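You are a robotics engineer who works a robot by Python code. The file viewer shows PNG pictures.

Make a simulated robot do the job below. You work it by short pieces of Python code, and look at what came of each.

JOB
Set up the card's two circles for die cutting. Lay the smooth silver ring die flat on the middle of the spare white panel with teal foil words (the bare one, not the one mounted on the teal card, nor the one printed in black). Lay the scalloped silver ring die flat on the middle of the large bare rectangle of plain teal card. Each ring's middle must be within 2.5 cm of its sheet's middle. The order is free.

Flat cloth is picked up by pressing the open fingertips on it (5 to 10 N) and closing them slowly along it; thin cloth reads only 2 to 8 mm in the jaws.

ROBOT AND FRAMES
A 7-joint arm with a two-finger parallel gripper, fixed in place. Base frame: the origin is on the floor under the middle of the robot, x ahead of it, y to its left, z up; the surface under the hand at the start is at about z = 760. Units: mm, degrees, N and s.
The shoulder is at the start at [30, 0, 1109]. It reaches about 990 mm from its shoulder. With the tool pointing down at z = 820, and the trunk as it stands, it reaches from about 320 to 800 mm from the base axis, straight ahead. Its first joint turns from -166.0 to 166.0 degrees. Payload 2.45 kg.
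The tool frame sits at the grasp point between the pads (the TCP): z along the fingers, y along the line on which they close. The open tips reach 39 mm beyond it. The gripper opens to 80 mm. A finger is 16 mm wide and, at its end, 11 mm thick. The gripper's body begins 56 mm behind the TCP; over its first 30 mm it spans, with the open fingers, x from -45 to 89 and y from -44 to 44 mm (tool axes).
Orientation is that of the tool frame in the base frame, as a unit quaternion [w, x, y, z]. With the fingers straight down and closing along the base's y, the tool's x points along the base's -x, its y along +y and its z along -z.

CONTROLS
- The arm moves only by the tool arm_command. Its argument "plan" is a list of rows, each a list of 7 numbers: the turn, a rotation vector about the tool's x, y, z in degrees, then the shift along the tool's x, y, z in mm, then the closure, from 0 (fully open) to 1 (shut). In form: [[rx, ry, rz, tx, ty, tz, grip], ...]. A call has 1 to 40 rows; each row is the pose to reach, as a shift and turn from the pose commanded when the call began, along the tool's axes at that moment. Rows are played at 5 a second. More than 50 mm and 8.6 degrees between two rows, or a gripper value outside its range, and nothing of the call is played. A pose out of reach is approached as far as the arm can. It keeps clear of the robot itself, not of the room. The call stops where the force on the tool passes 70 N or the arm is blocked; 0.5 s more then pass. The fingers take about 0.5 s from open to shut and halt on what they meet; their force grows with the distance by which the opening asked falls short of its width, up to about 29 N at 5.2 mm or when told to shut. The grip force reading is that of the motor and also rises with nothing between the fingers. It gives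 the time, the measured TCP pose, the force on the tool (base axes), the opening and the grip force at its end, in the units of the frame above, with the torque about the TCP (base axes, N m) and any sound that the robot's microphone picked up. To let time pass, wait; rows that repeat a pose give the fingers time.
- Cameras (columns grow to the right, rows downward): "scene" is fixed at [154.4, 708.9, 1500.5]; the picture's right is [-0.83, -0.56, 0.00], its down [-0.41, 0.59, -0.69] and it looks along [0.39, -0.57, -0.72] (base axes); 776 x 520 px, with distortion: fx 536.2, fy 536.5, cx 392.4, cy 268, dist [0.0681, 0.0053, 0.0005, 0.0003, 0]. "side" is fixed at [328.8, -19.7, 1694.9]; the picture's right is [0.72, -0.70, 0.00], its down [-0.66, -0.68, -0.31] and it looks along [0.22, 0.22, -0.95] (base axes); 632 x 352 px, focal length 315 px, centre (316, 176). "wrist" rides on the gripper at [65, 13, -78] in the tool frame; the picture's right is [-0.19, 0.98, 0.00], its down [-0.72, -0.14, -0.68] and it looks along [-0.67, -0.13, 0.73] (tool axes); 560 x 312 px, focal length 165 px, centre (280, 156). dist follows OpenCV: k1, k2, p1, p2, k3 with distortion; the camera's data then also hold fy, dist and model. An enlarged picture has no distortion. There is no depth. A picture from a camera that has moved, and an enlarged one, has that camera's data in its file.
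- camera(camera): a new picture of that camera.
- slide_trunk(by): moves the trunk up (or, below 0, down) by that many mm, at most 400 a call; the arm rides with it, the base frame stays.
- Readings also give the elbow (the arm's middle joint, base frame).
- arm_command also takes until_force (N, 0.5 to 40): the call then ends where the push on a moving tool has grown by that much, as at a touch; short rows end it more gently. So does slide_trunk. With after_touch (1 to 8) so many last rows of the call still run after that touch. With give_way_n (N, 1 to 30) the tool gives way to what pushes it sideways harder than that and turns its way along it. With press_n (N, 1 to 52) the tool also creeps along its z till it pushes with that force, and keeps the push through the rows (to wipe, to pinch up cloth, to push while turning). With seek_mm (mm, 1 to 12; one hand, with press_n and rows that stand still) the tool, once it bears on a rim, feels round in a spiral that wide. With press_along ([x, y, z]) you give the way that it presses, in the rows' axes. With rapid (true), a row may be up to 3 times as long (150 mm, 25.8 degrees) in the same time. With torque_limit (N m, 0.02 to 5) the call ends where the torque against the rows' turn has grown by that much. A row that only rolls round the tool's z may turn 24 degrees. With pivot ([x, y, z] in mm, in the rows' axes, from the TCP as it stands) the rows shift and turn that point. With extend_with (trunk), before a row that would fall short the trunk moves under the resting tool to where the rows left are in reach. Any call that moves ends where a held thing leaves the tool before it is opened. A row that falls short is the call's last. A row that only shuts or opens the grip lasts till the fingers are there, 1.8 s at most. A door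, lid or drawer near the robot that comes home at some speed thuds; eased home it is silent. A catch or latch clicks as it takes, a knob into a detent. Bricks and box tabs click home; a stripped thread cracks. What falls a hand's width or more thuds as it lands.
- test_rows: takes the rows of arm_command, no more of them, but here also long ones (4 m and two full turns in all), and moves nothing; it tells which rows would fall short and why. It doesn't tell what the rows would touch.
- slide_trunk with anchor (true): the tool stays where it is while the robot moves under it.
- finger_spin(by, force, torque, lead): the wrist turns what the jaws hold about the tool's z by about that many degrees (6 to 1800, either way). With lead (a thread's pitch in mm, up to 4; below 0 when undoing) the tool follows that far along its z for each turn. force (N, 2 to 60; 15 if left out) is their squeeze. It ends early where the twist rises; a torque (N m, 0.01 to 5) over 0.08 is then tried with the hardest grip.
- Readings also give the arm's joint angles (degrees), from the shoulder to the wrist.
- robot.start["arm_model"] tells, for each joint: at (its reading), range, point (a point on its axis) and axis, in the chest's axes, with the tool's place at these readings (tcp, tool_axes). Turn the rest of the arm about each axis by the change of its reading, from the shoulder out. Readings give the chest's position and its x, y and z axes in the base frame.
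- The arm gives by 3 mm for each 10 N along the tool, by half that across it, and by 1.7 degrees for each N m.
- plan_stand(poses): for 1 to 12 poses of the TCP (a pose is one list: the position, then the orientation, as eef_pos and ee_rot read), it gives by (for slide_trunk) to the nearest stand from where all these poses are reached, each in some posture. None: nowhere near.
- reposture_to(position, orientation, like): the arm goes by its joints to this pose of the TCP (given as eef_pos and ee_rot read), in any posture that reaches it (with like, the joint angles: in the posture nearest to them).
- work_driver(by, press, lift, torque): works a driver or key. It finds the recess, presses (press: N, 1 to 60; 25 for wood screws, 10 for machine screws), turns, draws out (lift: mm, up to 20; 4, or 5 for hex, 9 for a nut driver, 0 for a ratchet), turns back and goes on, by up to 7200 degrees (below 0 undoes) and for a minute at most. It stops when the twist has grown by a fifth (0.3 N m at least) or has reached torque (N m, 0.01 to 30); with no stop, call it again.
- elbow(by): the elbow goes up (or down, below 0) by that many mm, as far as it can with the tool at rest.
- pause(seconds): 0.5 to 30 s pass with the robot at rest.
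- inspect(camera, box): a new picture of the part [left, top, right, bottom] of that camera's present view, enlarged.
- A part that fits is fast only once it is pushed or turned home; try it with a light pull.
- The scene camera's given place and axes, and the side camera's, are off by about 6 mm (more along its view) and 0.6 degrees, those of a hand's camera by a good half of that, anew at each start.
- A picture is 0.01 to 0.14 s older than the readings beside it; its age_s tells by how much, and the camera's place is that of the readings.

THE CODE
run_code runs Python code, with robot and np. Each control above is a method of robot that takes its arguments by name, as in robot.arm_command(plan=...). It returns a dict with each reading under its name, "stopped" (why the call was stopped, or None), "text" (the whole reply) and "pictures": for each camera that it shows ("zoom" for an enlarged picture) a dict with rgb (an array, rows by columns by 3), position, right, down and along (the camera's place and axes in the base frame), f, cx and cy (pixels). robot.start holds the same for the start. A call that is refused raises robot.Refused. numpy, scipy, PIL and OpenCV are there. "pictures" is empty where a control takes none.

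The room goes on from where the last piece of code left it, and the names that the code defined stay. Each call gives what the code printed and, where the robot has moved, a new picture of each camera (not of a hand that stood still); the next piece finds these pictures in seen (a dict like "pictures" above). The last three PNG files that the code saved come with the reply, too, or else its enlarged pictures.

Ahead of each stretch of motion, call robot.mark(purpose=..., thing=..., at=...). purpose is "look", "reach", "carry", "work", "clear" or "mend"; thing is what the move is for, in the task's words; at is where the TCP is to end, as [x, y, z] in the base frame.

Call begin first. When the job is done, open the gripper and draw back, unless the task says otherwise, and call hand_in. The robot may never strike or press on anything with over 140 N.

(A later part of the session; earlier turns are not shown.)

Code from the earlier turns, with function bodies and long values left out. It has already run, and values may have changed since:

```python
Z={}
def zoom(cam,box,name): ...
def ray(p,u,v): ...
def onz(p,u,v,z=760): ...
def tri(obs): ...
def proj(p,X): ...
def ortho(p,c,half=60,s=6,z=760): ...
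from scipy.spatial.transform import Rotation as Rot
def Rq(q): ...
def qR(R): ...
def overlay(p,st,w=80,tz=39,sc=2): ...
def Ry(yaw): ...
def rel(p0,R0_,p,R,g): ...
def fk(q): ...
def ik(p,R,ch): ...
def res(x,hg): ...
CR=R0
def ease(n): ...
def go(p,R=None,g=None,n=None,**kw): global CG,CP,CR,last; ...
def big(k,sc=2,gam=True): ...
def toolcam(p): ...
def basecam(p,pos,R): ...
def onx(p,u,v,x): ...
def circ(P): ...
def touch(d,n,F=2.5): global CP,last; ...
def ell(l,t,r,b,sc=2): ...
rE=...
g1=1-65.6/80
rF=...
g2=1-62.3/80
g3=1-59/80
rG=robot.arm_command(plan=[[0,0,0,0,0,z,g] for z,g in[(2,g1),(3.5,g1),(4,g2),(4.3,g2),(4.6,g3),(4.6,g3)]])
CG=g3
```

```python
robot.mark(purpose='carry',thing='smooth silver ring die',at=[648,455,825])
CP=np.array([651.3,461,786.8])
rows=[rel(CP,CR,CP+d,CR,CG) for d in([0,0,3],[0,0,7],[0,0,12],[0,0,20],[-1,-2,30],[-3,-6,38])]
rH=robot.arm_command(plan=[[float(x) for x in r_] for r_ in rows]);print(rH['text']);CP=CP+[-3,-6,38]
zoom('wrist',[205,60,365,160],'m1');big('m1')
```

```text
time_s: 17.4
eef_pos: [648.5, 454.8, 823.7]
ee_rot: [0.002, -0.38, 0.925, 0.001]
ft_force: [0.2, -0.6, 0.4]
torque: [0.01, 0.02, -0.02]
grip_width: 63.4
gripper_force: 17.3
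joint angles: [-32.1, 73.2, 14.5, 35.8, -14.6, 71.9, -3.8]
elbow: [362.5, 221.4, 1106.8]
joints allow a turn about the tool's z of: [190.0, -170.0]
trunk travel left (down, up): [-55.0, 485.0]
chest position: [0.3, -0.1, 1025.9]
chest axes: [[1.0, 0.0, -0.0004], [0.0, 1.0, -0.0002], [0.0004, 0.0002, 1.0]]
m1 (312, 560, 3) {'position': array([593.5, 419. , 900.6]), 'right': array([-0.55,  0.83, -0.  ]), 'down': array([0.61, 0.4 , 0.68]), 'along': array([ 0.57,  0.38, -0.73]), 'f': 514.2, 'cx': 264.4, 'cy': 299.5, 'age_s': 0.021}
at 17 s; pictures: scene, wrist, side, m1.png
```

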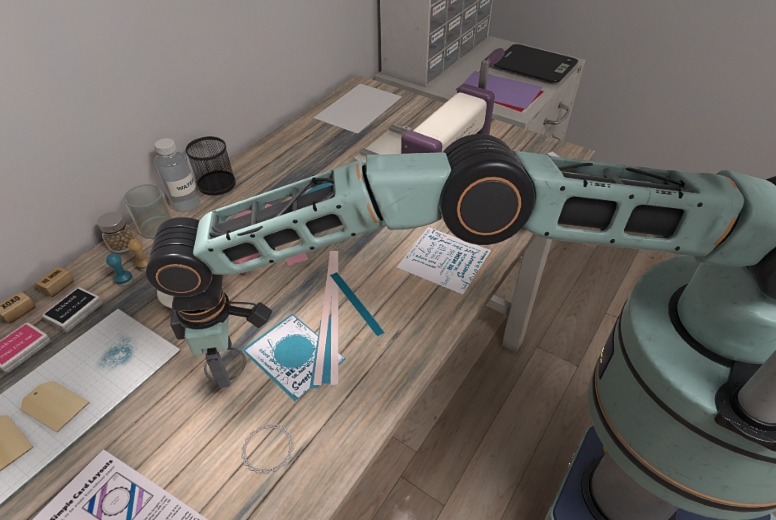

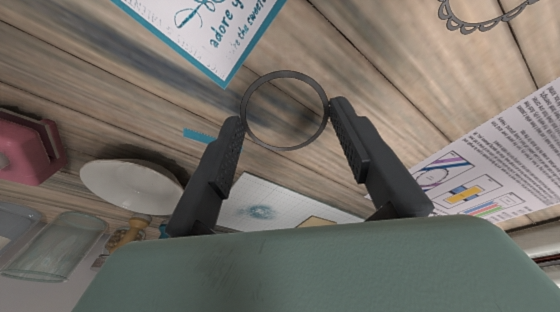

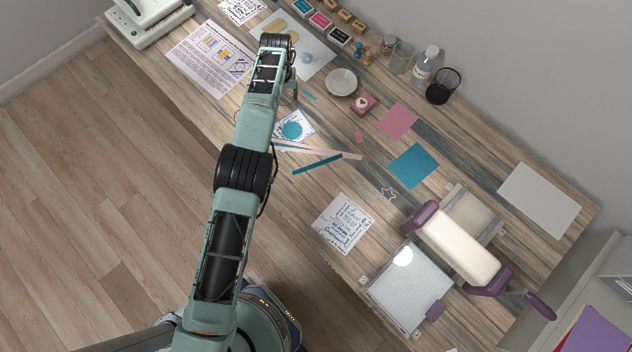

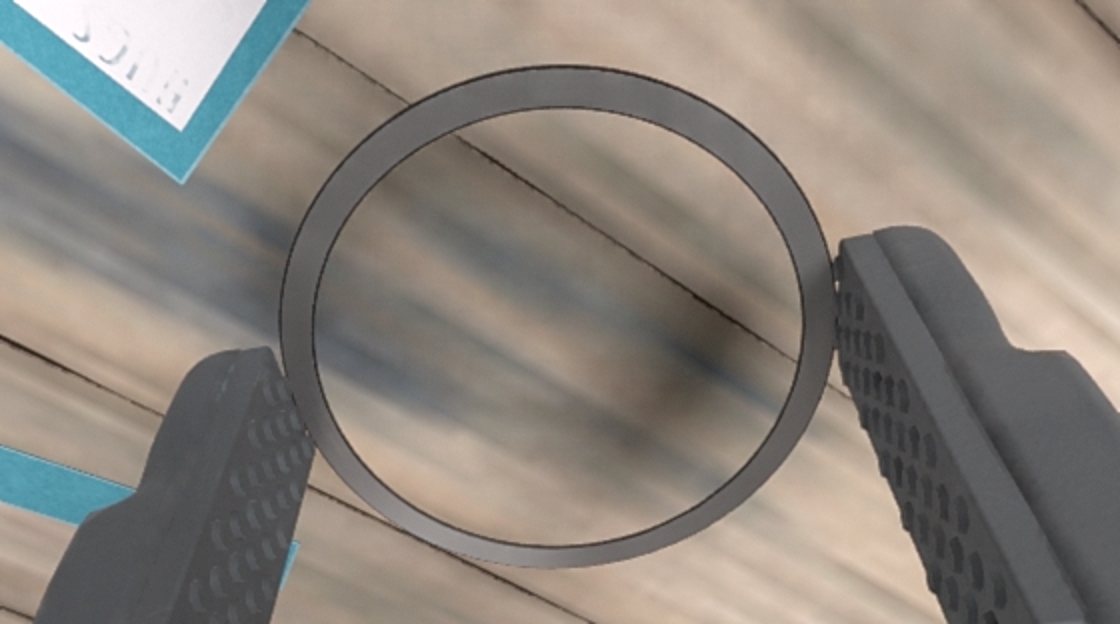

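```python
def arc(p,R,g,h,n):
    global CP,CR,CG,last
    p=np.array(p,float);rv=(CR.inv()*R).as_rotvec();t=np.arange(1,n+1)/n
    rows=[rel(CP,CR,CP+(p-CP)*e+[0,0,h*np.sin(np.pi*tt)],CR*Rot.from_rotvec(rv*e),g) for e,tt in zip(ease(n),t)]
    last=robot.arm_command(plan=[[float(x) for x in r_] for r_ in rows]);CP,CR,CG=p,R,g;print(last['text']);return last
zoom('wrist',[425,0,545,60],'m2')
robot.mark(purpose='carry',thing='smooth silver ring die',at=[495.5,35,795])
rI=arc([495.5,35,807],Ry(12),CG,22,20)
zoom('wrist',[130,0,440,200],'n1');big('n1',gam=False)
zoom('scene',[380,210,510,300],'n2')
```

```text
m2 (312, 560, 3) {'position': array([593.5, 419. , 900.6]), 'right': array([-0.55,  0.83, -0.  ]), 'down': array([0.61, 0.4 , 0.68]), 'along': array([ 0.57,  0.38, -0.73]), 'f': 769.1, 'cx': -676.7, 'cy': 728.0, 'age_s': 0.021}
time_s: 21.8
eef_pos: [494.9, 35.2, 807.4]
ee_rot: [0.0, -0.104, 0.995, 0.002]
ft_force: [0.0, 0.2, 0.4]
torque: [-0.01, 0.0, -0.01]
grip_width: 63.4
gripper_force: 17.0
joint angles: [0.9, 36.0, 6.1, 118.7, -8.0, 25.6, -0.6]
elbow: [296.8, -1.0, 1330.7]
joints allow a turn about the tool's z of: [240.0, -220.0]
trunk travel left (down, up): [-55.0, 485.0]
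chest position: [0.2, -0.3, 1025.9]
chest axes: [[1.0, 0.0, -0.0003], [0.0, 1.0, 0.0], [0.0003, 0.0, 1.0]]
n1 (312, 560, 3) {'position': array([428.9,  34.4, 883.2]), 'right': array([-0.01,  1.  ,  0.  ]), 'down': array([0.73, 0.01, 0.68]), 'along': array([ 0.68,  0.01, -0.73]), 'f': 257.1, 'cx': 272.2, 'cy': 243.4, 'age_s': 0.021}
n2 (519, 776, 3) {'position': array([ 154.4,  708.9, 1500.5]), 'right': array([-0.83, -0.56,  0.  ]), 'down': array([-0.41,  0.59, -0.69]), 'along': array([ 0.39, -0.57, -0.72]), 'f': 3100.5, 'cx': 84.9, 'cy': 334.7, 'age_s': 0.036}
at 22 s; pictures: scene, wrist, side, m2.png, n1.png, n2.png
```

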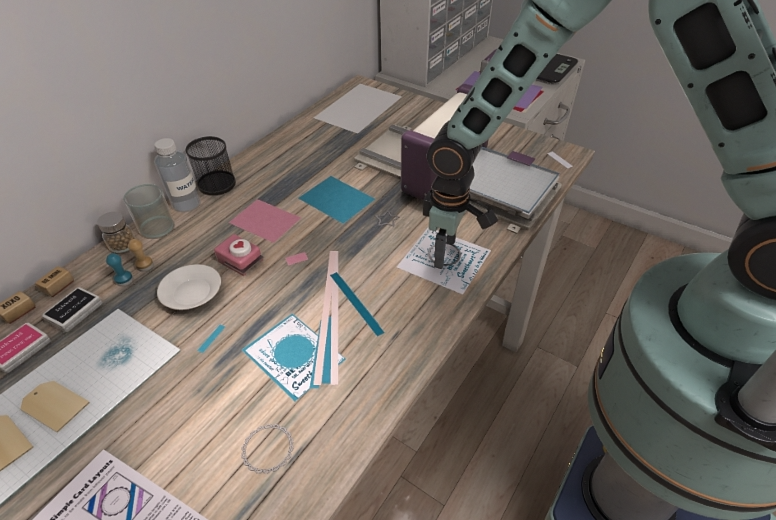

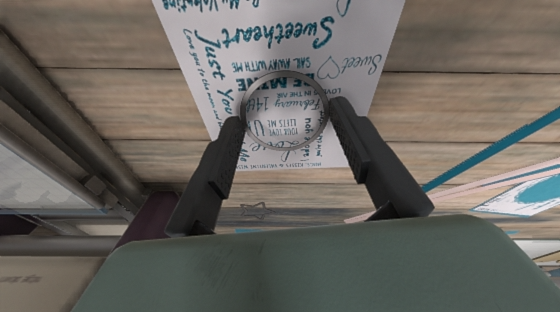

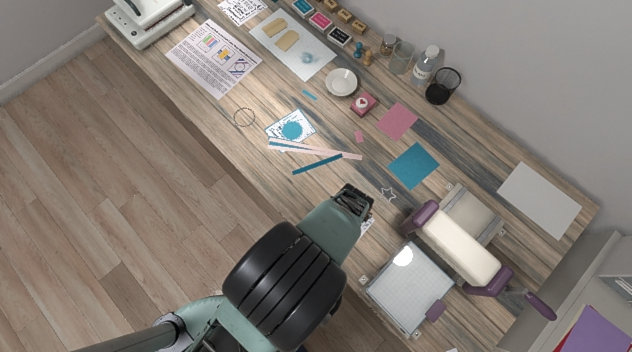

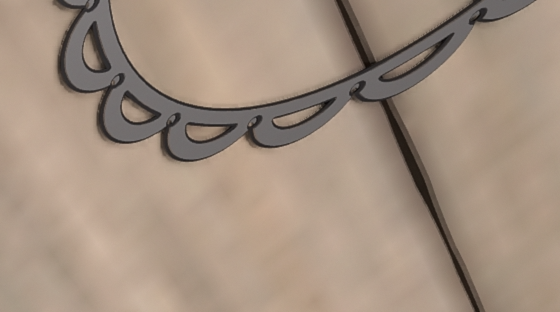

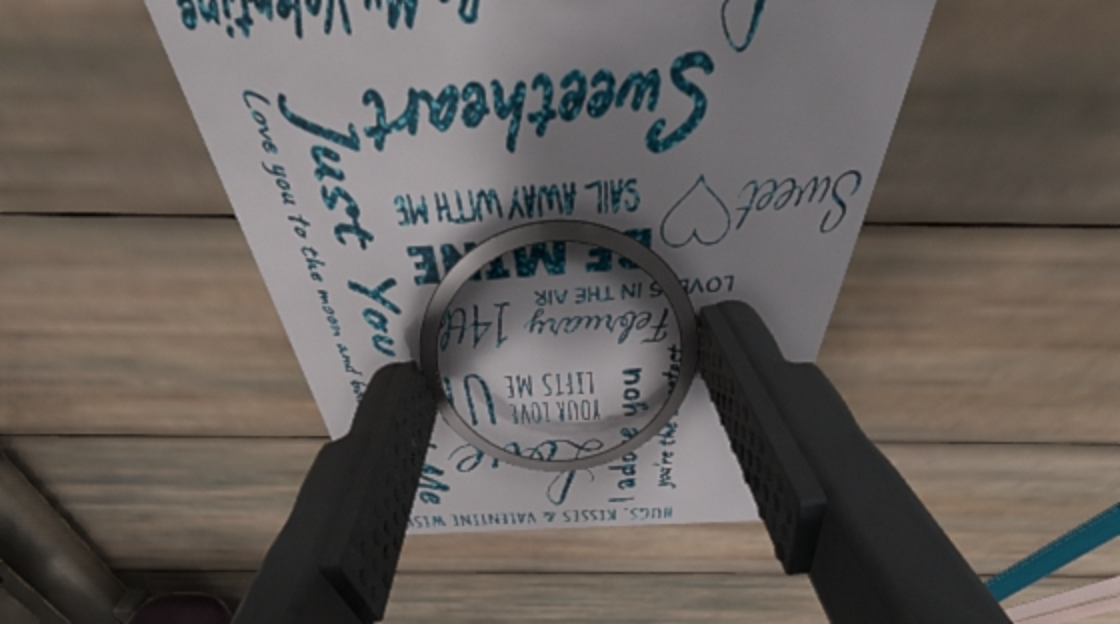

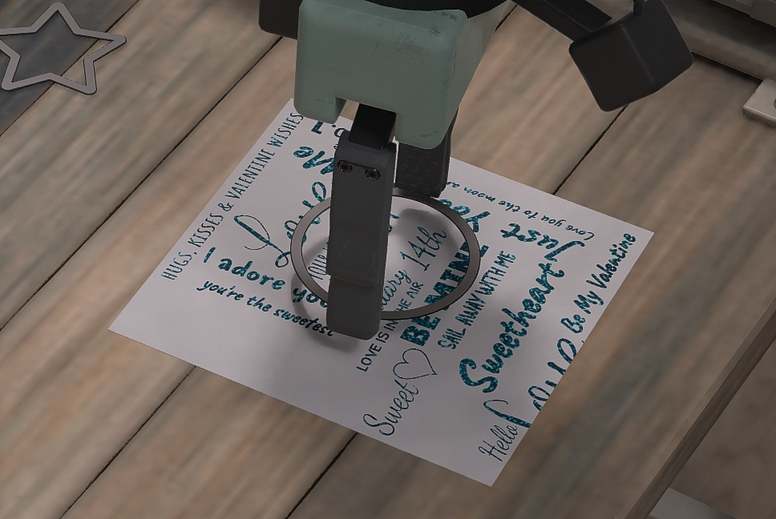

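```python
print(onz(Z['n2'],386,254,774.5),np.mean([onz(Z['s3'],*q) for q in[(291,98),(654,233),(492,486),(108,329)]],0))
# notch holes of scalloped ring in scene zoom
holes=[(399.5,110),(447,120),(487,145),(511,181),(521,227),(513,276),(487,322),(447,361),(396,386),(342,392),(292,382),(252,355),(227,315),(221,267),(232,218),(260,174),(301,139),(349,117)]
P=np.array([onz(Z['s2'],u,v) for u,v in holes]);c,D,e=circ(P);print(c,D,e,len(holes))
ang=np.degrees(np.arctan2(P[:,1]-c[1],P[:,0]-c[0]));print(np.sort(ang%360),np.degrees(np.angle(np.exp(1j*np.radians(ang*18)).mean()))/18)
pm=basecam(Z['m2'],np.array(rH['eef_pos']),Rq(rH['ee_rot']))
P=np.array([onz(pm,u,v,760) for u,v in[(92,2),(117,80),(172,121),(254,122),(357,88),(477,15)]]);c_,D,e=circ(P);print(c_,D,e,np.degrees(np.arctan2(P[:,1]-c_[1],P[:,0]-c_[0])))
```

```text
[488.23  42.2  774.5 ] [488.69  39.93 760.  ]
[503.46 516.28] 65.97983746115185 0.09230005123790269 18
[  2.37  22.24  42.31  62.47  82.51 102.48 122.39 142.48 162.68 182.82
 202.73 222.73 242.96 262.04 282.44 302.45 322.3  342.22] 2.4795065675088668
[511.29 512.7 ] 66.87455095852432 0.05286149855911782 [-18.71   1.58  21.94  42.14  62.45  82.52]
at 22 s; pictures: none, as the robot has not moved
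```

```python
robot.mark(purpose='carry',thing='smooth silver ring die',at=[495.5,33.5,793.5])
d=CR.inv().apply([0.3,-2,-18])
rJ=robot.arm_command(plan=[[0,0,0]+[float(x) for x in d*e]+[CG] for e in(0.2,0.42,0.6,0.7,0.78,0.85,0.92,1)],until_force=2.0);print(rJ['text'])
zoom('scene',[380,210,510,300],'o2')
```

```text
time_s: 23.4
eef_pos: [495.1, 33.7, 794.6]
ee_rot: [0.0, -0.104, 0.995, 0.001]
ft_force: [-1.1, 0.0, 1.9]
torque: [-0.03, -0.04, -0.01]
grip_width: 63.4
gripper_force: 16.5
joint angles: [0.7, 37.6, 5.7, 118.5, -8.3, 24.3, -0.5]
elbow: [307.1, 2.9, 1325.7]
joints allow a turn about the tool's z of: [240.0, -220.0]
trunk travel left (down, up): [-55.0, 485.0]
chest position: [0.1, -0.2, 1026.0]
chest axes: [[1.0, 0.0, -0.0002], [0.0, 1.0, 0.0], [0.0002, 0.0, 1.0]]
stopped in row 6: the force on the tool changed by as much as was asked; the commanded pose now lies on the row's line, as far along as the tool got
o2 (519, 776, 3) {'position': array([ 154.4,  708.9, 1500.5]), 'right': array([-0.83, -0.56,  0.  ]), 'down': array([-0.41,  0.59, -0.69]), 'along': array([ 0.39, -0.57, -0.72]), 'f': 3100.5, 'cx': 84.9, 'cy': 334.7, 'age_s': 0.022}
at 23 s; pictures: scene, wrist, side, o2.png
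```

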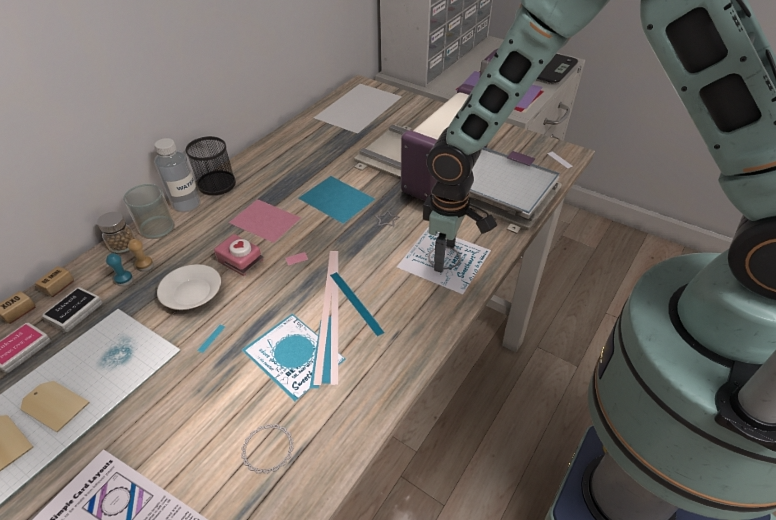

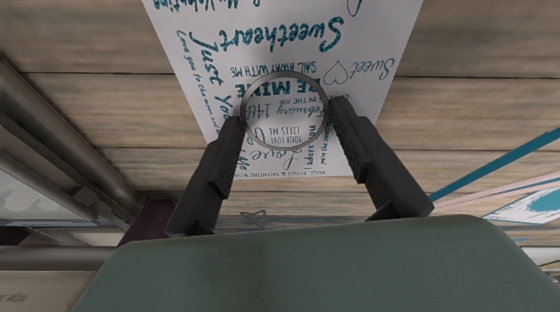

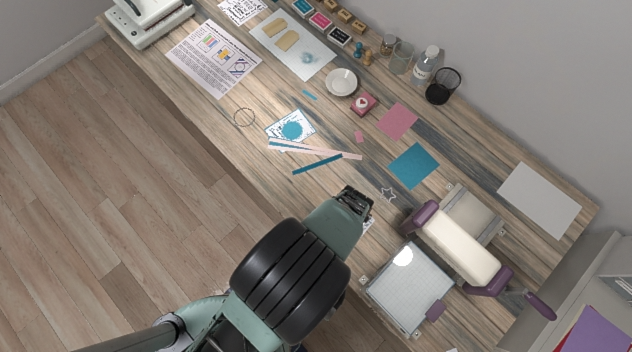

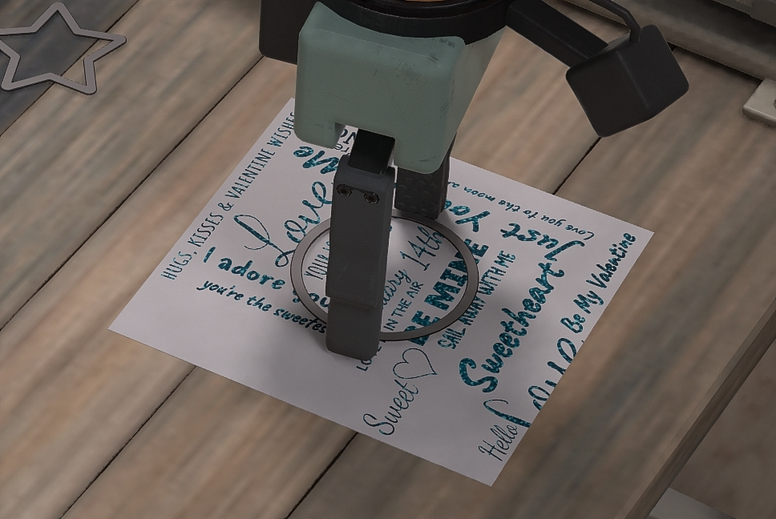

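```python
robot.mark(purpose='clear',thing='smooth silver ring die',at=[495,36,825])
go_=1-68/80
CP=np.array([495.4,33.6,794.0])
rows=[rel(CP,CR,CP+d,CR,go_) for d in([0,0,0.8],[0,0,1.6],[0,0,2.4],[0,0,4],[0,0,14],[0,3,31])]
rK=robot.arm_command(plan=[[float(x) for x in r_] for r_ in rows]);print(rK['text']);CP=CP+[0,3,31];CG=go_
if rK['grip_width']>66 and not rK['stopped']:
    robot.mark(purpose='reach',thing='scalloped silver ring die',at=[511.5,511.5,812])
    rL=arc([511.5,511.5,812],Ry(52.3),1-76.5/80,22,17)
    zoom('wrist',[205,50,365,160],'p1');big('p1')
zoom('side',[300,180,400,265],'p2')
```

```text
time_s: 25.5
eef_pos: [496.0, 36.4, 826.0]
ee_rot: [0.0, -0.104, 0.995, 0.001]
ft_force: [0.6, 0.2, 0.0]
torque: [-0.02, 0.0, 0.01]
grip_width: 68.3
gripper_force: 0.0
joint angles: [1.1, 33.6, 6.6, 118.7, -7.6, 28.1, -0.9]
elbow: [287.4, 0.5, 1343.1]
joints allow a turn about the tool's z of: [240.0, -220.0]
trunk travel left (down, up): [-55.0, 485.0]
chest position: [0.3, -0.3, 1026.0]
chest axes: [[1.0, 0.0, -0.0003], [0.0, 1.0, 0.0], [0.0003, 0.0, 1.0]]
time_s: 29.4
eef_pos: [511.3, 510.3, 812.8]
ee_rot: [0.002, -0.441, 0.898, -0.001]
ft_force: [-0.9, -0.1, 0.6]
torque: [0.03, -0.02, -0.02]
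grip_width: 76.3
gripper_force: 0.1
joint angles: [-39.1, 60.5, 14.9, 65.0, -15.9, 56.3, 3.2]
elbow: [310.6, 241.9, 1192.4]
joints allow a turn about the tool's z of: [200.0, -190.0]
trunk travel left (down, up): [-55.0, 485.0]
chest position: [0.2, -0.1, 1026.0]
chest axes: [[1.0, 0.0, -0.0003], [0.0, 1.0, -0.0002], [0.0003, 0.0002, 1.0]]
p1 (312, 560, 3) {'position': array([460. , 467.5, 889. ]), 'right': array([-0.66,  0.75, -0.  ]), 'down': array([0.55, 0.48, 0.68]), 'along': array([ 0.52,  0.45, -0.73]), 'f': 467.5, 'cx': 265.8, 'cy': 300.7, 'age_s': 0.037}
p2 (352, 632, 3) {'position': array([ 328.8,  -19.7, 1694.9]), 'right': array([ 0.72, -0.7 ,  0.  ]), 'down': array([-0.66, -0.68, -0.31]), 'along': array([ 0.22,  0.22, -0.95]), 'f': 1305.1, 'cx': 175.2, 'cy': -16.6, 'age_s': 0.033}
at 29 s; pictures: scene, wrist, side, p1.png, p2.png
```

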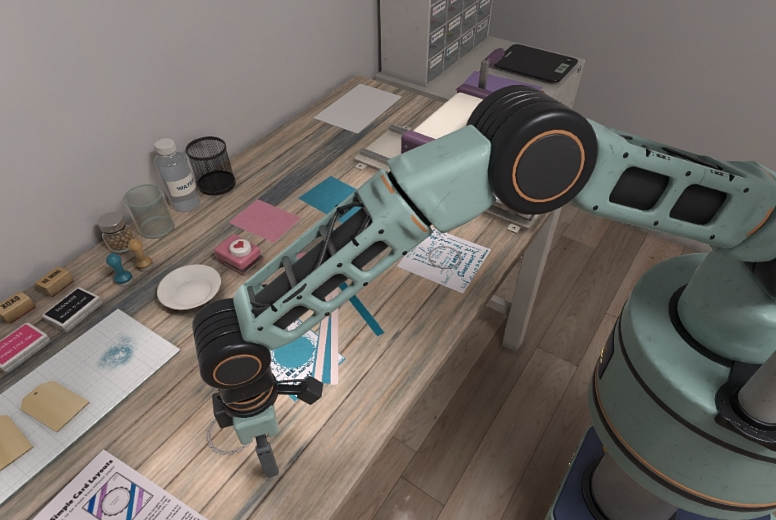

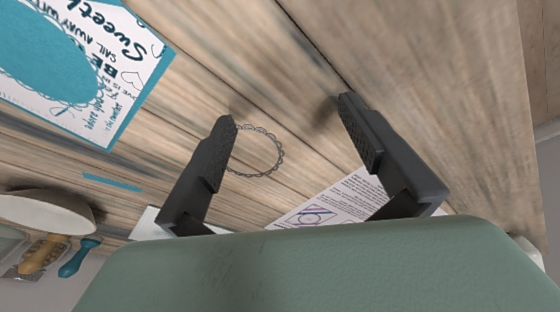

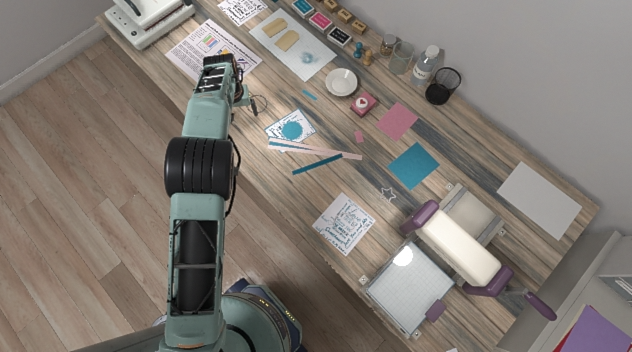

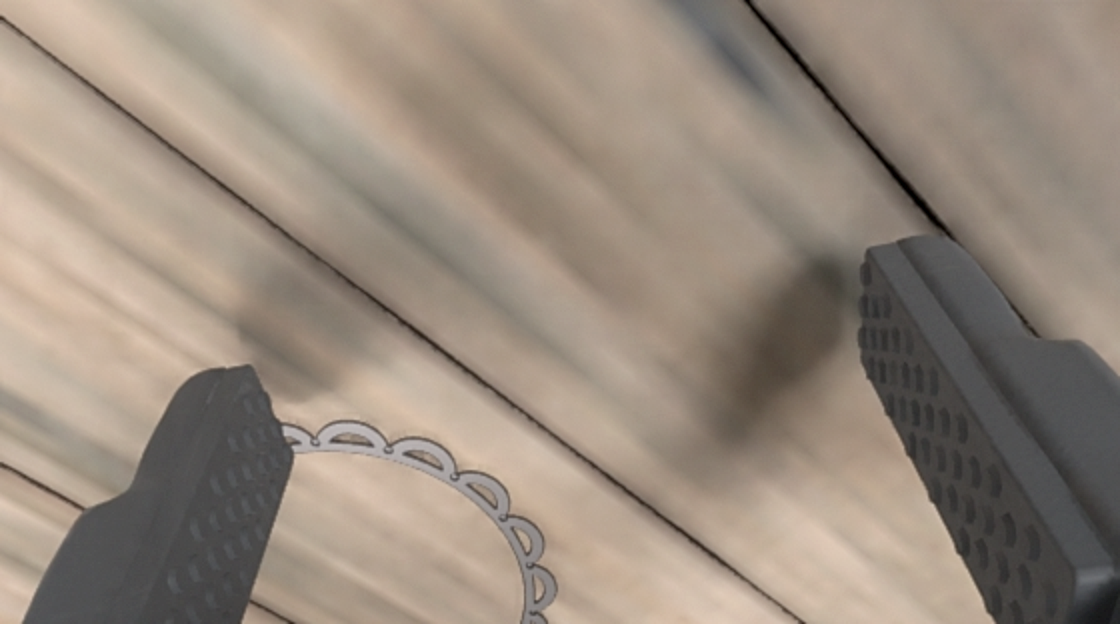

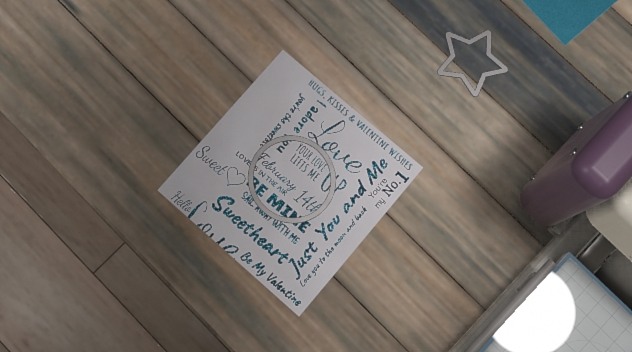

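```python
zoom('wrist',[195,112,315,188],'q1');big('q1',gam=False)
zoom('scene',[180,395,300,480],'q2')
zoom('side',[220,75,310,135],'q3')
```

```text
q1 (312, 560, 3) {'position': array([460. , 467.5, 889. ]), 'right': array([-0.66,  0.75, -0.  ]), 'down': array([0.55, 0.48, 0.68]), 'along': array([ 0.52,  0.45, -0.73]), 'f': 676.6, 'cx': 382.6, 'cy': 180.6, 'age_s': 0.037}
q2 (519, 776, 3) {'position': array([ 154.4,  708.9, 1500.5]), 'right': array([-0.83, -0.56,  0.  ]), 'down': array([-0.41,  0.59, -0.69]), 'along': array([ 0.39, -0.57, -0.72]), 'f': 3311.8, 'cx': 1316.3, 'cy': -772.5, 'age_s': 0.018}
q3 (352, 632, 3) {'position': array([ 328.8,  -19.7, 1694.9]), 'right': array([ 0.72, -0.7 ,  0.  ]), 'down': array([-0.66, -0.68, -0.31]), 'along': array([ 0.22,  0.22, -0.95]), 'f': 1848.9, 'cx': 615.2, 'cy': 592.5, 'age_s': 0.033}
at 29 s; pictures: q1.png, q2.png, q3.png
```

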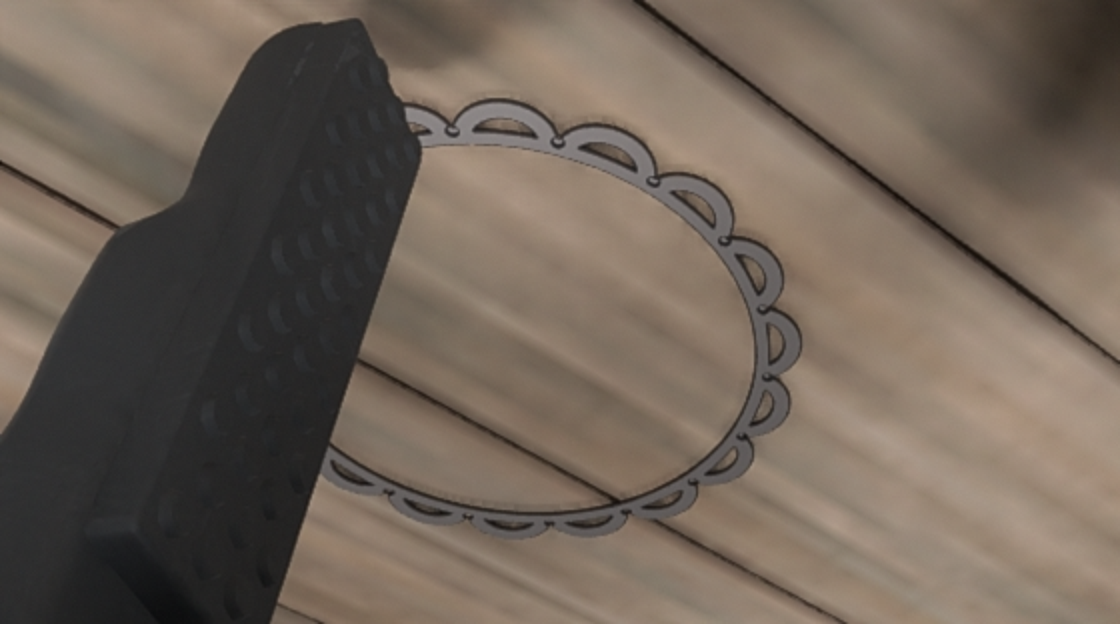

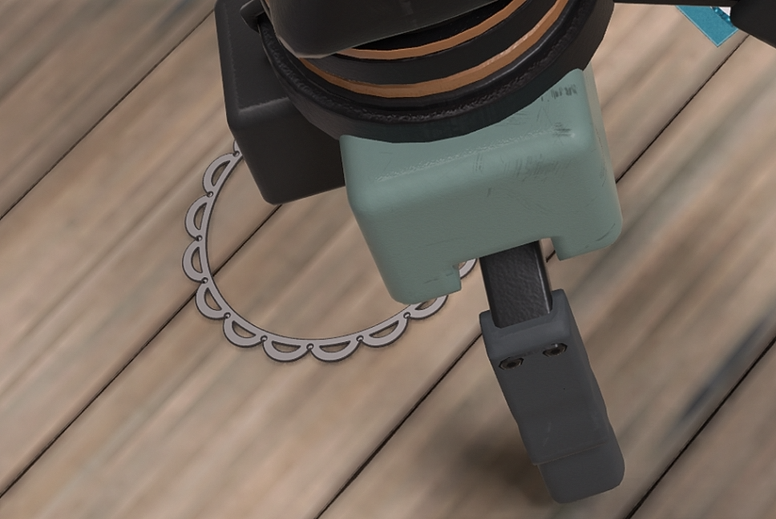

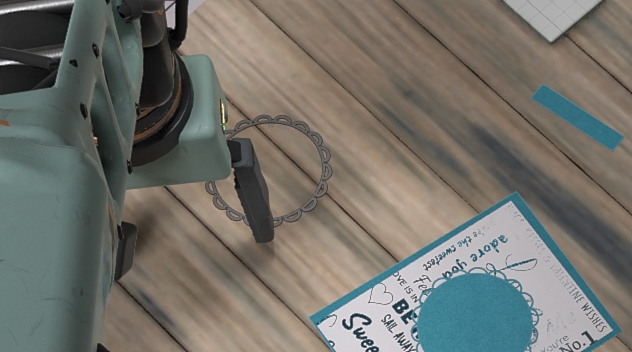

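```python
def holesfit(p,uv,z):
    P=np.array([onz(p,u,v,z) for u,v in uv]);c,D,e=circ(P)
    ang=np.arctan2(P[:,1]-c[1],P[:,0]-c[0]);return c,round(D,2),round(e,2),round(np.degrees(np.angle(np.exp(1j*ang*18).mean()))/18,2)
hq=np.array([(452,131),(557,142),(653,181),(724,240),(762,309),(766,377),(742,437),(693,483),(628,513),(550,524),(468,517),(390,492)])/2
pq=basecam(Z['q1'],np.array(rL['eef_pos']),Rq(rL['ee_rot']))
for z in(759,760,761):print(z,holesfit(pq,hq,z))
print(holesfit(Z['q2'],[(237,154),(211,194),(200,238),(205,279),(227,315),(263,339),(310,347),(360,339),(407,315)],760))
print(onz(Z['q3'],269,171))
```

```text
759 (array([578.97, 520.09]), np.float64(68.41), np.float64(0.15), np.float64(4.03))
760 (array([578.09, 519.68]), np.float64(67.88), np.float64(0.15), np.float64(4.03))
761 (array([577.22, 519.27]), np.float64(67.35), np.float64(0.15), np.float64(4.03))
(array([565.38, 525.4 ]), np.float64(65.63), np.float64(0.08), np.float64(4.0))
[575.45 520.67 760.  ]
at 29 s; pictures: none, as the robot has not moved
```

```python
robot.mark(purpose='reach',thing='scalloped silver ring die',at=[575.5,520.3,805])
rM=arc([575.5,520.3,805],Ry(54),CG,3,5)
zoom('wrist',[205,55,365,165],'r1');big('r1')
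```

```text
time_s: 30.9
eef_pos: [575.0, 520.3, 806.0]
ee_rot: [0.001, -0.454, 0.891, -0.001]
ft_force: [0.0, 0.7, -0.3]
torque: [0.02, 0.04, 0.0]
grip_width: 76.3
gripper_force: 0.0
joint angles: [-38.2, 71.1, 15.4, 43.4, -15.9, 67.0, -4.3]
elbow: [337.9, 254.7, 1122.9]
joints allow a turn about the tool's z of: [190.0, -180.0]
trunk travel left (down, up): [-55.0, 485.0]
chest position: [0.2, -0.1, 1026.0]
chest axes: [[1.0, 0.0, -0.0003], [0.0, 1.0, -0.0002], [0.0003, 0.0002, 1.0]]
r1 (312, 560, 3) {'position': array([527. , 476.8, 884.2]), 'right': array([-0.68,  0.73, -0.  ]), 'down': array([0.54, 0.5 , 0.68]), 'along': array([ 0.5 ,  0.46, -0.73]), 'f': 467.5, 'cx': 265.8, 'cy': 286.5, 'age_s': 0.037}
at 31 s; pictures: scene, wrist, side, r1.png
```

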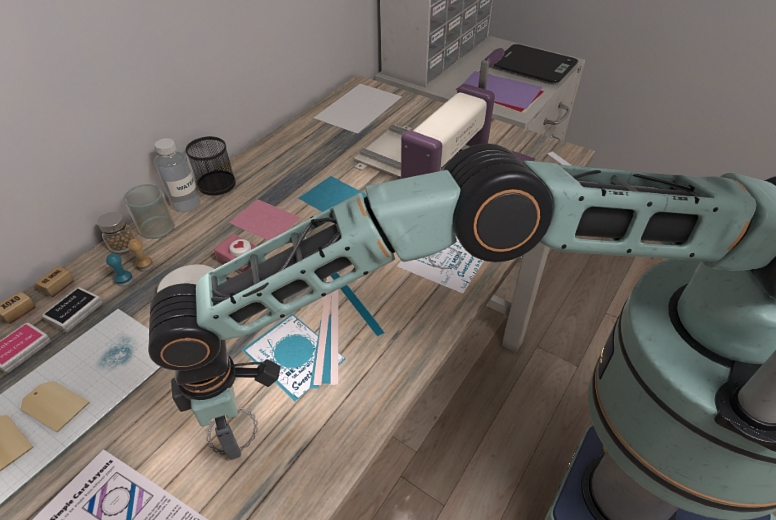

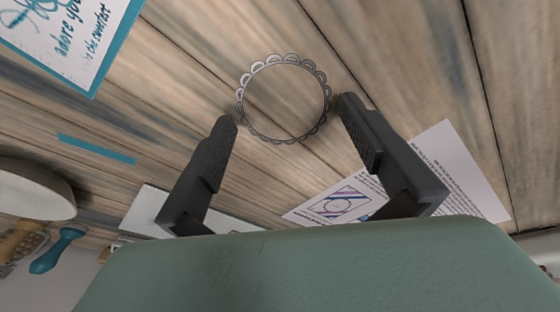

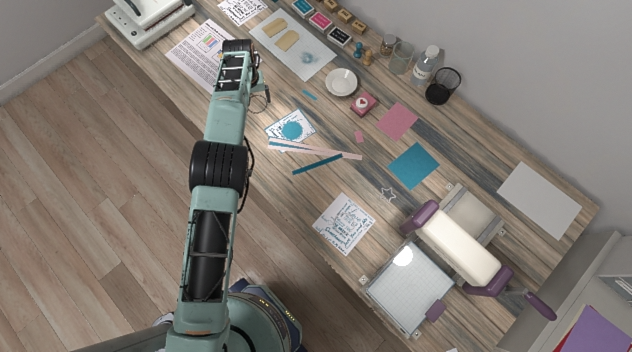

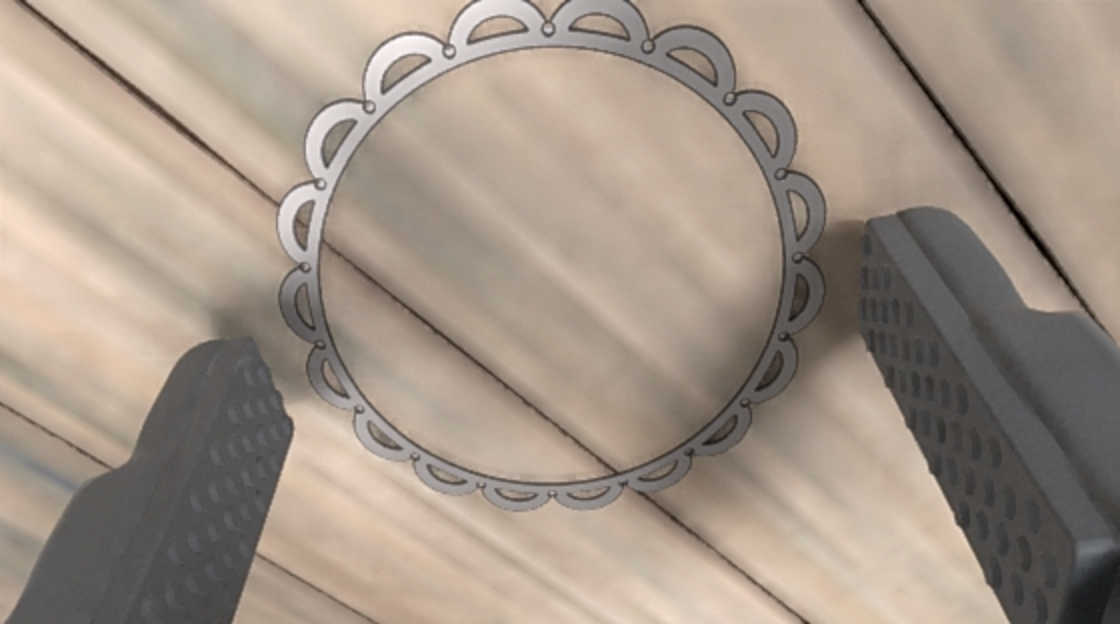

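```python
hr=np.array([(548,29),(648,46),(730,99),(781,174),(798,258),(783,336),(745,403),(689,452),(623,483),(552,494),(481,486),(415,457),(359,409),(320,345),(305,267),(321,184),(369,107),(449,51)])/2
for z in(44,45,46,47):
    print(z,holesfit(toolcam(Z['r1']),hr,z),[onz(toolcam(Z['r1']),u/2,v/2,z)[:2] for u,v in[(826,210),(824,295),(281,310),(311,382)]])
print(onx(Z['r1'],250/2,337/2,7.6),onx(Z['r1'],866/2,222/2,7.6))
```

```text
44 (array([ 1.57, -0.3 ]), np.float64(66.47), np.float64(0.06), np.float64(-9.84)) [array([ 7.2 , 36.49]), array([-4.63, 36.39]), array([  7.82, -36.92]), array([ -3.82, -36.91])]
45 (array([ 1.07, -0.38]), np.float64(67.03), np.float64(0.06), np.float64(-9.84)) [array([ 6.75, 36.72]), array([-5.19, 36.62]), array([  7.37, -37.31]), array([ -4.36, -37.3 ])]
46 (array([ 0.56, -0.45]), np.float64(67.59), np.float64(0.06), np.float64(-9.84)) [array([ 6.29, 36.96]), array([-5.74, 36.85]), array([  6.92, -37.69]), array([ -4.91, -37.69])]
47 (array([ 0.06, -0.53]), np.float64(68.15), np.float64(0.06), np.float64(-9.84)) [array([ 5.84, 37.19]), array([-6.3 , 37.08]), array([  6.47, -38.08]), array([ -5.46, -38.08])]
[  7.6  -40.17  38.09] [ 7.6  39.85 37.73]
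at 31 s; pictures: none, as the robot has not moved
```

```python
robot.mark(purpose='reach',thing='scalloped silver ring die',at=[575,519.5,797])
rN=robot.arm_command(plan=[[0,0,0,x,y,z,CG] for x,y,z in[(.5,-.2,3),(.8,-.3,6),(.8,-.3,8),(.8,-.3,9.5),(.8,-.3,11),(.8,-.3,12.5),(.8,-.3,14),(.8,-.3,15)]],until_force=11);print(rN['text'])
zoom('wrist',[205,55,365,165],'t1');big('t1')
```

```text
time_s: 33.3
eef_pos: [576.0, 520.3, 798.1]
ee_rot: [0.0, -0.454, 0.891, 0.0]
ft_force: [-0.6, -1.5, 2.0]
torque: [0.04, 0.09, 0.03]
grip_width: 76.2
gripper_force: 0.2
joint angles: [-38.2, 71.5, 15.3, 43.8, -15.9, 66.1, -4.3]
elbow: [334.4, 255.0, 1116.2]
joints allow a turn about the tool's z of: [190.0, -180.0]
trunk travel left (down, up): [-55.0, 485.0]
chest position: [0.2, -0.2, 1025.9]
chest axes: [[1.0, 0.0, -0.0002], [0.0, 1.0, -0.0001], [0.0002, 0.0001, 1.0]]
stopped in row 8: the force on the tool changed by as much as was asked; the commanded pose now lies on the row's line, as far along as the tool got
t1 (312, 560, 3) {'position': array([526.4, 476.5, 875.4]), 'right': array([-0.68,  0.73, -0.  ]), 'down': array([0.54, 0.5 , 0.68]), 'along': array([ 0.5 ,  0.46, -0.73]), 'f': 467.5, 'cx': 265.8, 'cy': 286.5, 'age_s': 0.02}
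at 33 s; pictures: scene, wrist, side, t1.png
```

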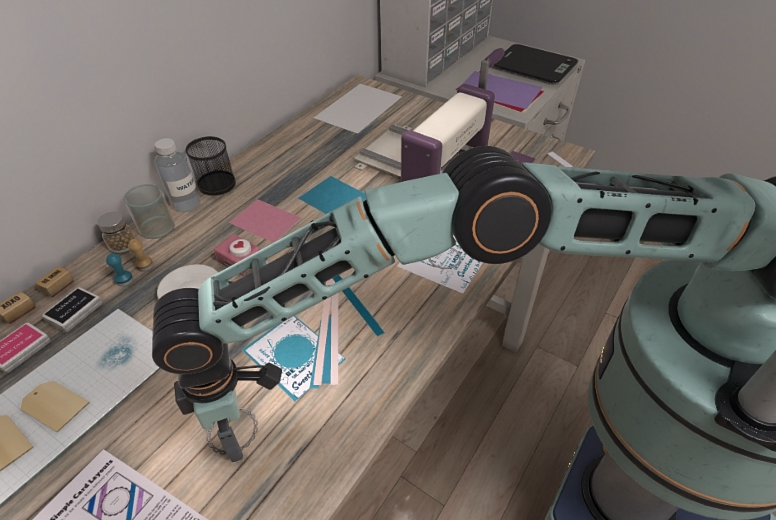

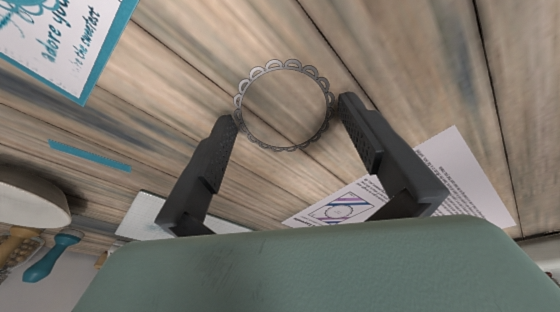

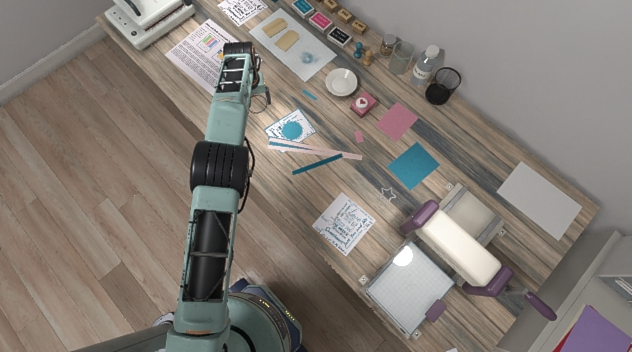

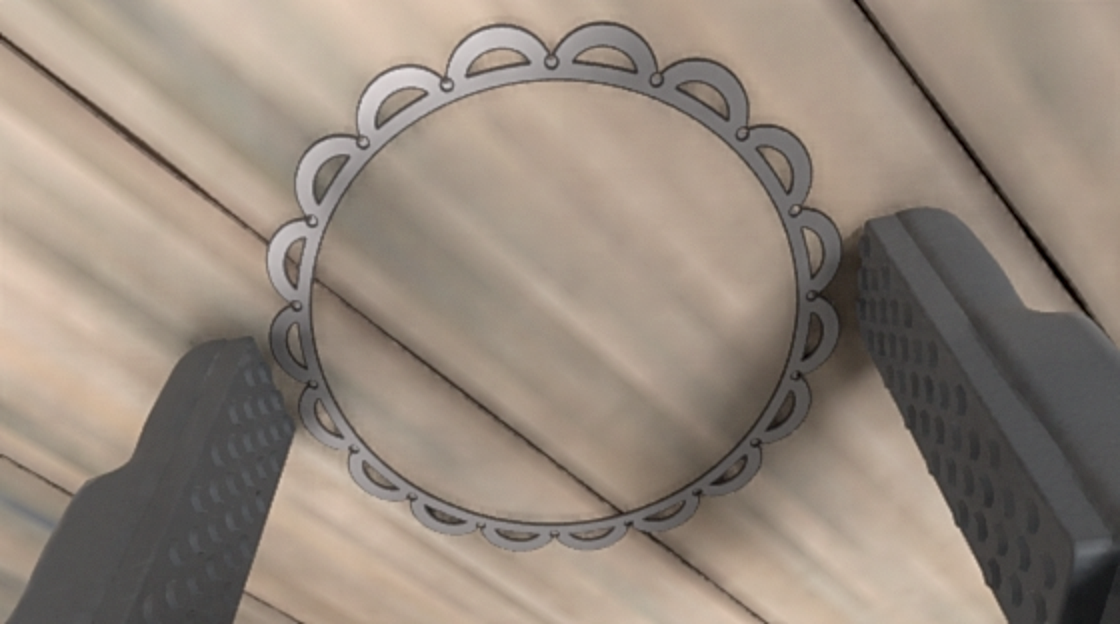

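```python
robot.mark(purpose='reach',thing='scalloped silver ring die',at=[576,520.3,796.5])
ga=CG;gb=1-73.2/80;gc=1-68.7/80
rO=robot.arm_command(plan=[[0,0,0,0,0,z,g] for z,g in[(2.5,ga),(4.5,ga),(5.2,gb),(5.6,gb),(6,gc),(6,gc)]]);print(rO['text']);CG=gc
zoom('wrist',[205,55,365,165],'u1');big('u1')
```

```text
time_s: 34.7
eef_pos: [574.6, 519.2, 796.1]
ee_rot: [0.0, -0.454, 0.891, 0.0]
ft_force: [-1.1, -1.3, 10.2]
torque: [-0.07, 0.09, -0.02]
grip_width: 73.8
gripper_force: 24.6
joint angles: [-38.2, 71.8, 15.2, 43.5, -15.8, 66.2, -4.3]
elbow: [334.9, 255.8, 1115.7]
joints allow a turn about the tool's z of: [190.0, -180.0]
trunk travel left (down, up): [-55.0, 485.0]
chest position: [-1.1, 0.4, 1025.5]
chest axes: [[1.0, 0.0, 0.0003], [0.0, 1.0, 0.0004], [-0.0003, -0.0004, 1.0]]
u1 (312, 560, 3) {'position': array([526.3, 475.6, 872.8]), 'right': array([-0.68,  0.73, -0.  ]), 'down': array([0.54, 0.5 , 0.68]), 'along': array([ 0.5 ,  0.46, -0.73]), 'f': 467.5, 'cx': 265.8, 'cy': 286.5, 'age_s': 0.036}
at 35 s; pictures: scene, wrist, side, u1.png
```

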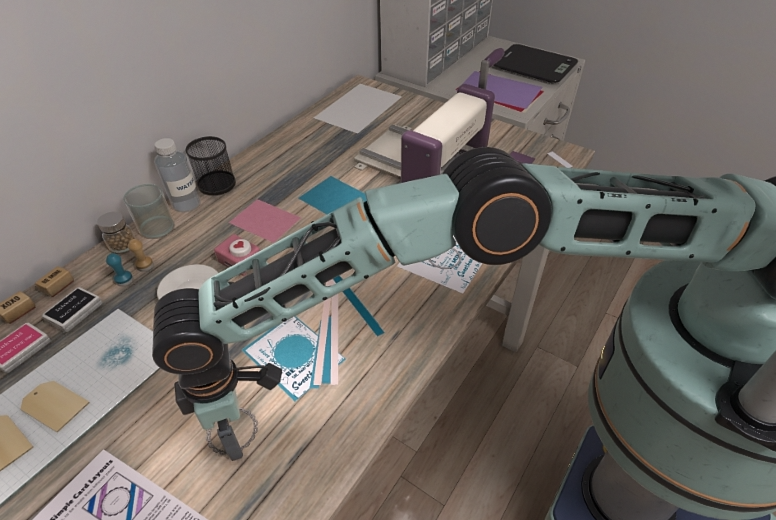

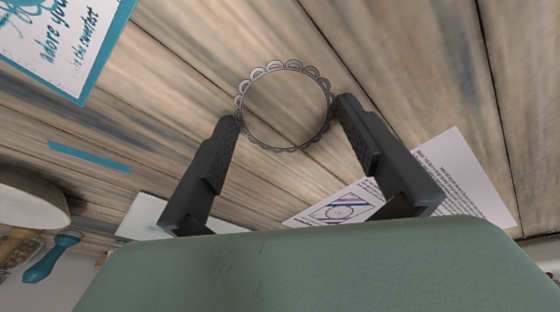

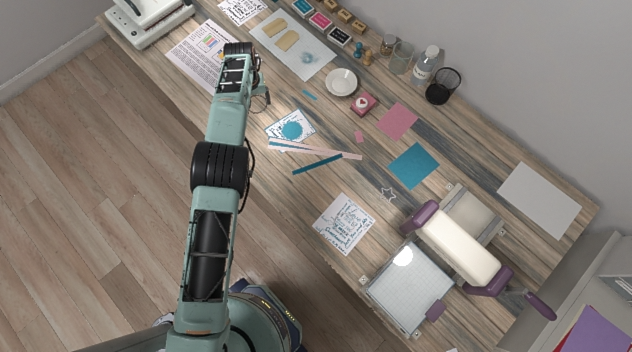

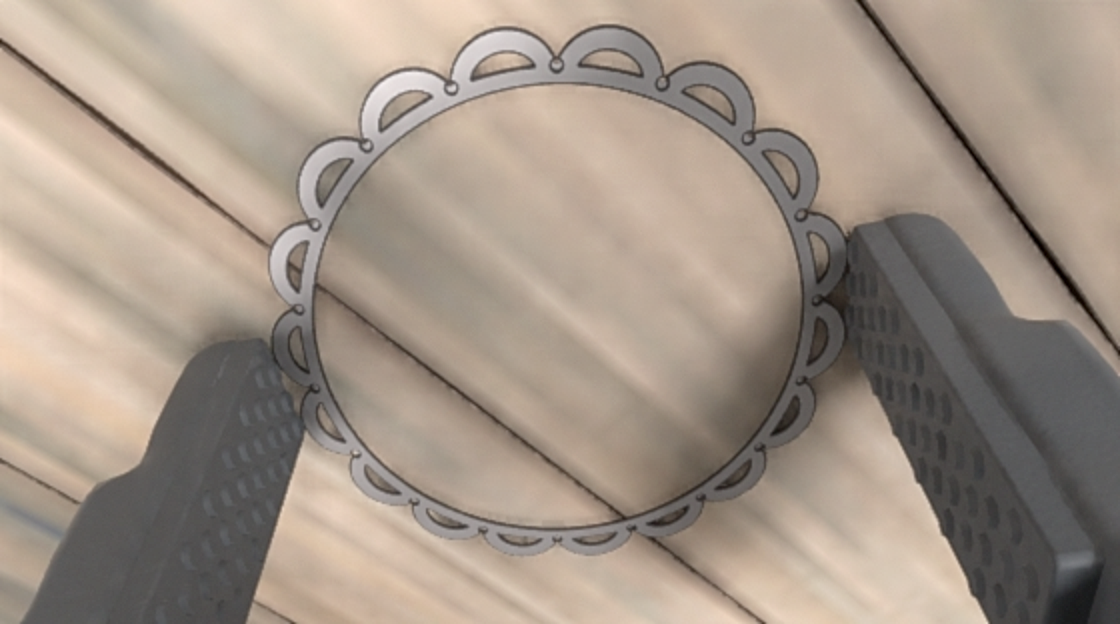

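```python
ps=seen['side'];print('punch',onz(ps,363,104,780),'plate',onz(ps,341,82,770),'teal',onz(ps,413.5,166))
robot.mark(purpose='carry',thing='scalloped silver ring die',at=[785.5,6.5,797])
CP=np.array([575.3,519.8,791.2])
rows=[rel(CP,CR,CP+d,CR,CG) for d in([0,0,3],[0,0,7],[0,0,12],[0,0,20],[1,-2,30],[3,-7,39])]
rP=robot.arm_command(plan=[[float(x) for x in r_] for r_ in rows]);print(rP['text']);CP=CP+[3,-7,39]
if rP['grip_width']>72 and rP['gripper_force']>10 and not rP['stopped']:
    rQ=arc([785.5,6.5,811],Ry(8),CG,28,22)
    zoom('scene',[280,160,400,240],'v2')
zoom('wrist',[130,0,440,200],'v1');big('v1',gam=False)
```

```text
punch [821.68 266.13 780.  ] plate [835.38 380.23 770.  ] teal [784.81   9.21 760.  ]
time_s: 36.5
eef_pos: [578.2, 512.6, 830.3]
ee_rot: [0.0, -0.454, 0.891, 0.0]
ft_force: [0.8, 0.3, 0.5]
torque: [-0.03, -0.02, 0.01]
grip_width: 73.8
gripper_force: 24.9
joint angles: [-37.4, 68.3, 15.4, 45.5, -15.4, 67.7, -4.8]
elbow: [332.9, 244.1, 1142.1]
joints allow a turn about the tool's z of: [190.0, -180.0]
trunk travel left (down, up): [-55.0, 485.0]
chest position: [0.6, -0.4, 1027.0]
chest axes: [[1.0, 0.0, -0.0003], [0.0, 1.0, -0.0002], [0.0003, 0.0002, 1.0]]
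time_s: 41.3
eef_pos: [786.1, 5.6, 812.2]
ee_rot: [-0.001, -0.072, 0.997, 0.0]
ft_force: [-0.6, 0.3, 0.2]
torque: [0.01, -0.01, 0.02]
grip_width: 73.8
gripper_force: 24.8
joint angles: [1.5, 70.7, 5.8, 42.2, -5.9, 67.4, -5.5]
elbow: [422.6, -5.5, 1124.5]
joints allow a turn about the tool's z of: [190.0, -180.0]
trunk travel left (down, up): [-55.0, 485.0]
chest position: [0.7, -0.7, 1027.0]
chest axes: [[1.0, 0.0, -0.0004], [0.0, 1.0, 0.0], [0.0004, 0.0, 1.0]]
v2 (519, 776, 3) {'position': array([ 154.4,  708.9, 1500.5]), 'right': array([-0.83, -0.56,  0.  ]), 'down': array([-0.41,  0.59, -0.69]), 'along': array([ 0.39, -0.57, -0.72]), 'f': 3477.7, 'cx': 726.5, 'cy': 699.4, 'age_s': 0.034}
v1 (312, 560, 3) {'position': array([719. ,  10.1, 887.7]), 'right': array([0.05, 1.  , 0.  ]), 'down': array([ 0.73, -0.04,  0.68]), 'along': array([ 0.68, -0.03, -0.73]), 'f': 257.1, 'cx': 272.2, 'cy': 243.4, 'age_s': 0.019}
at 41 s; pictures: scene, wrist, side, v2.png, v1.png
```

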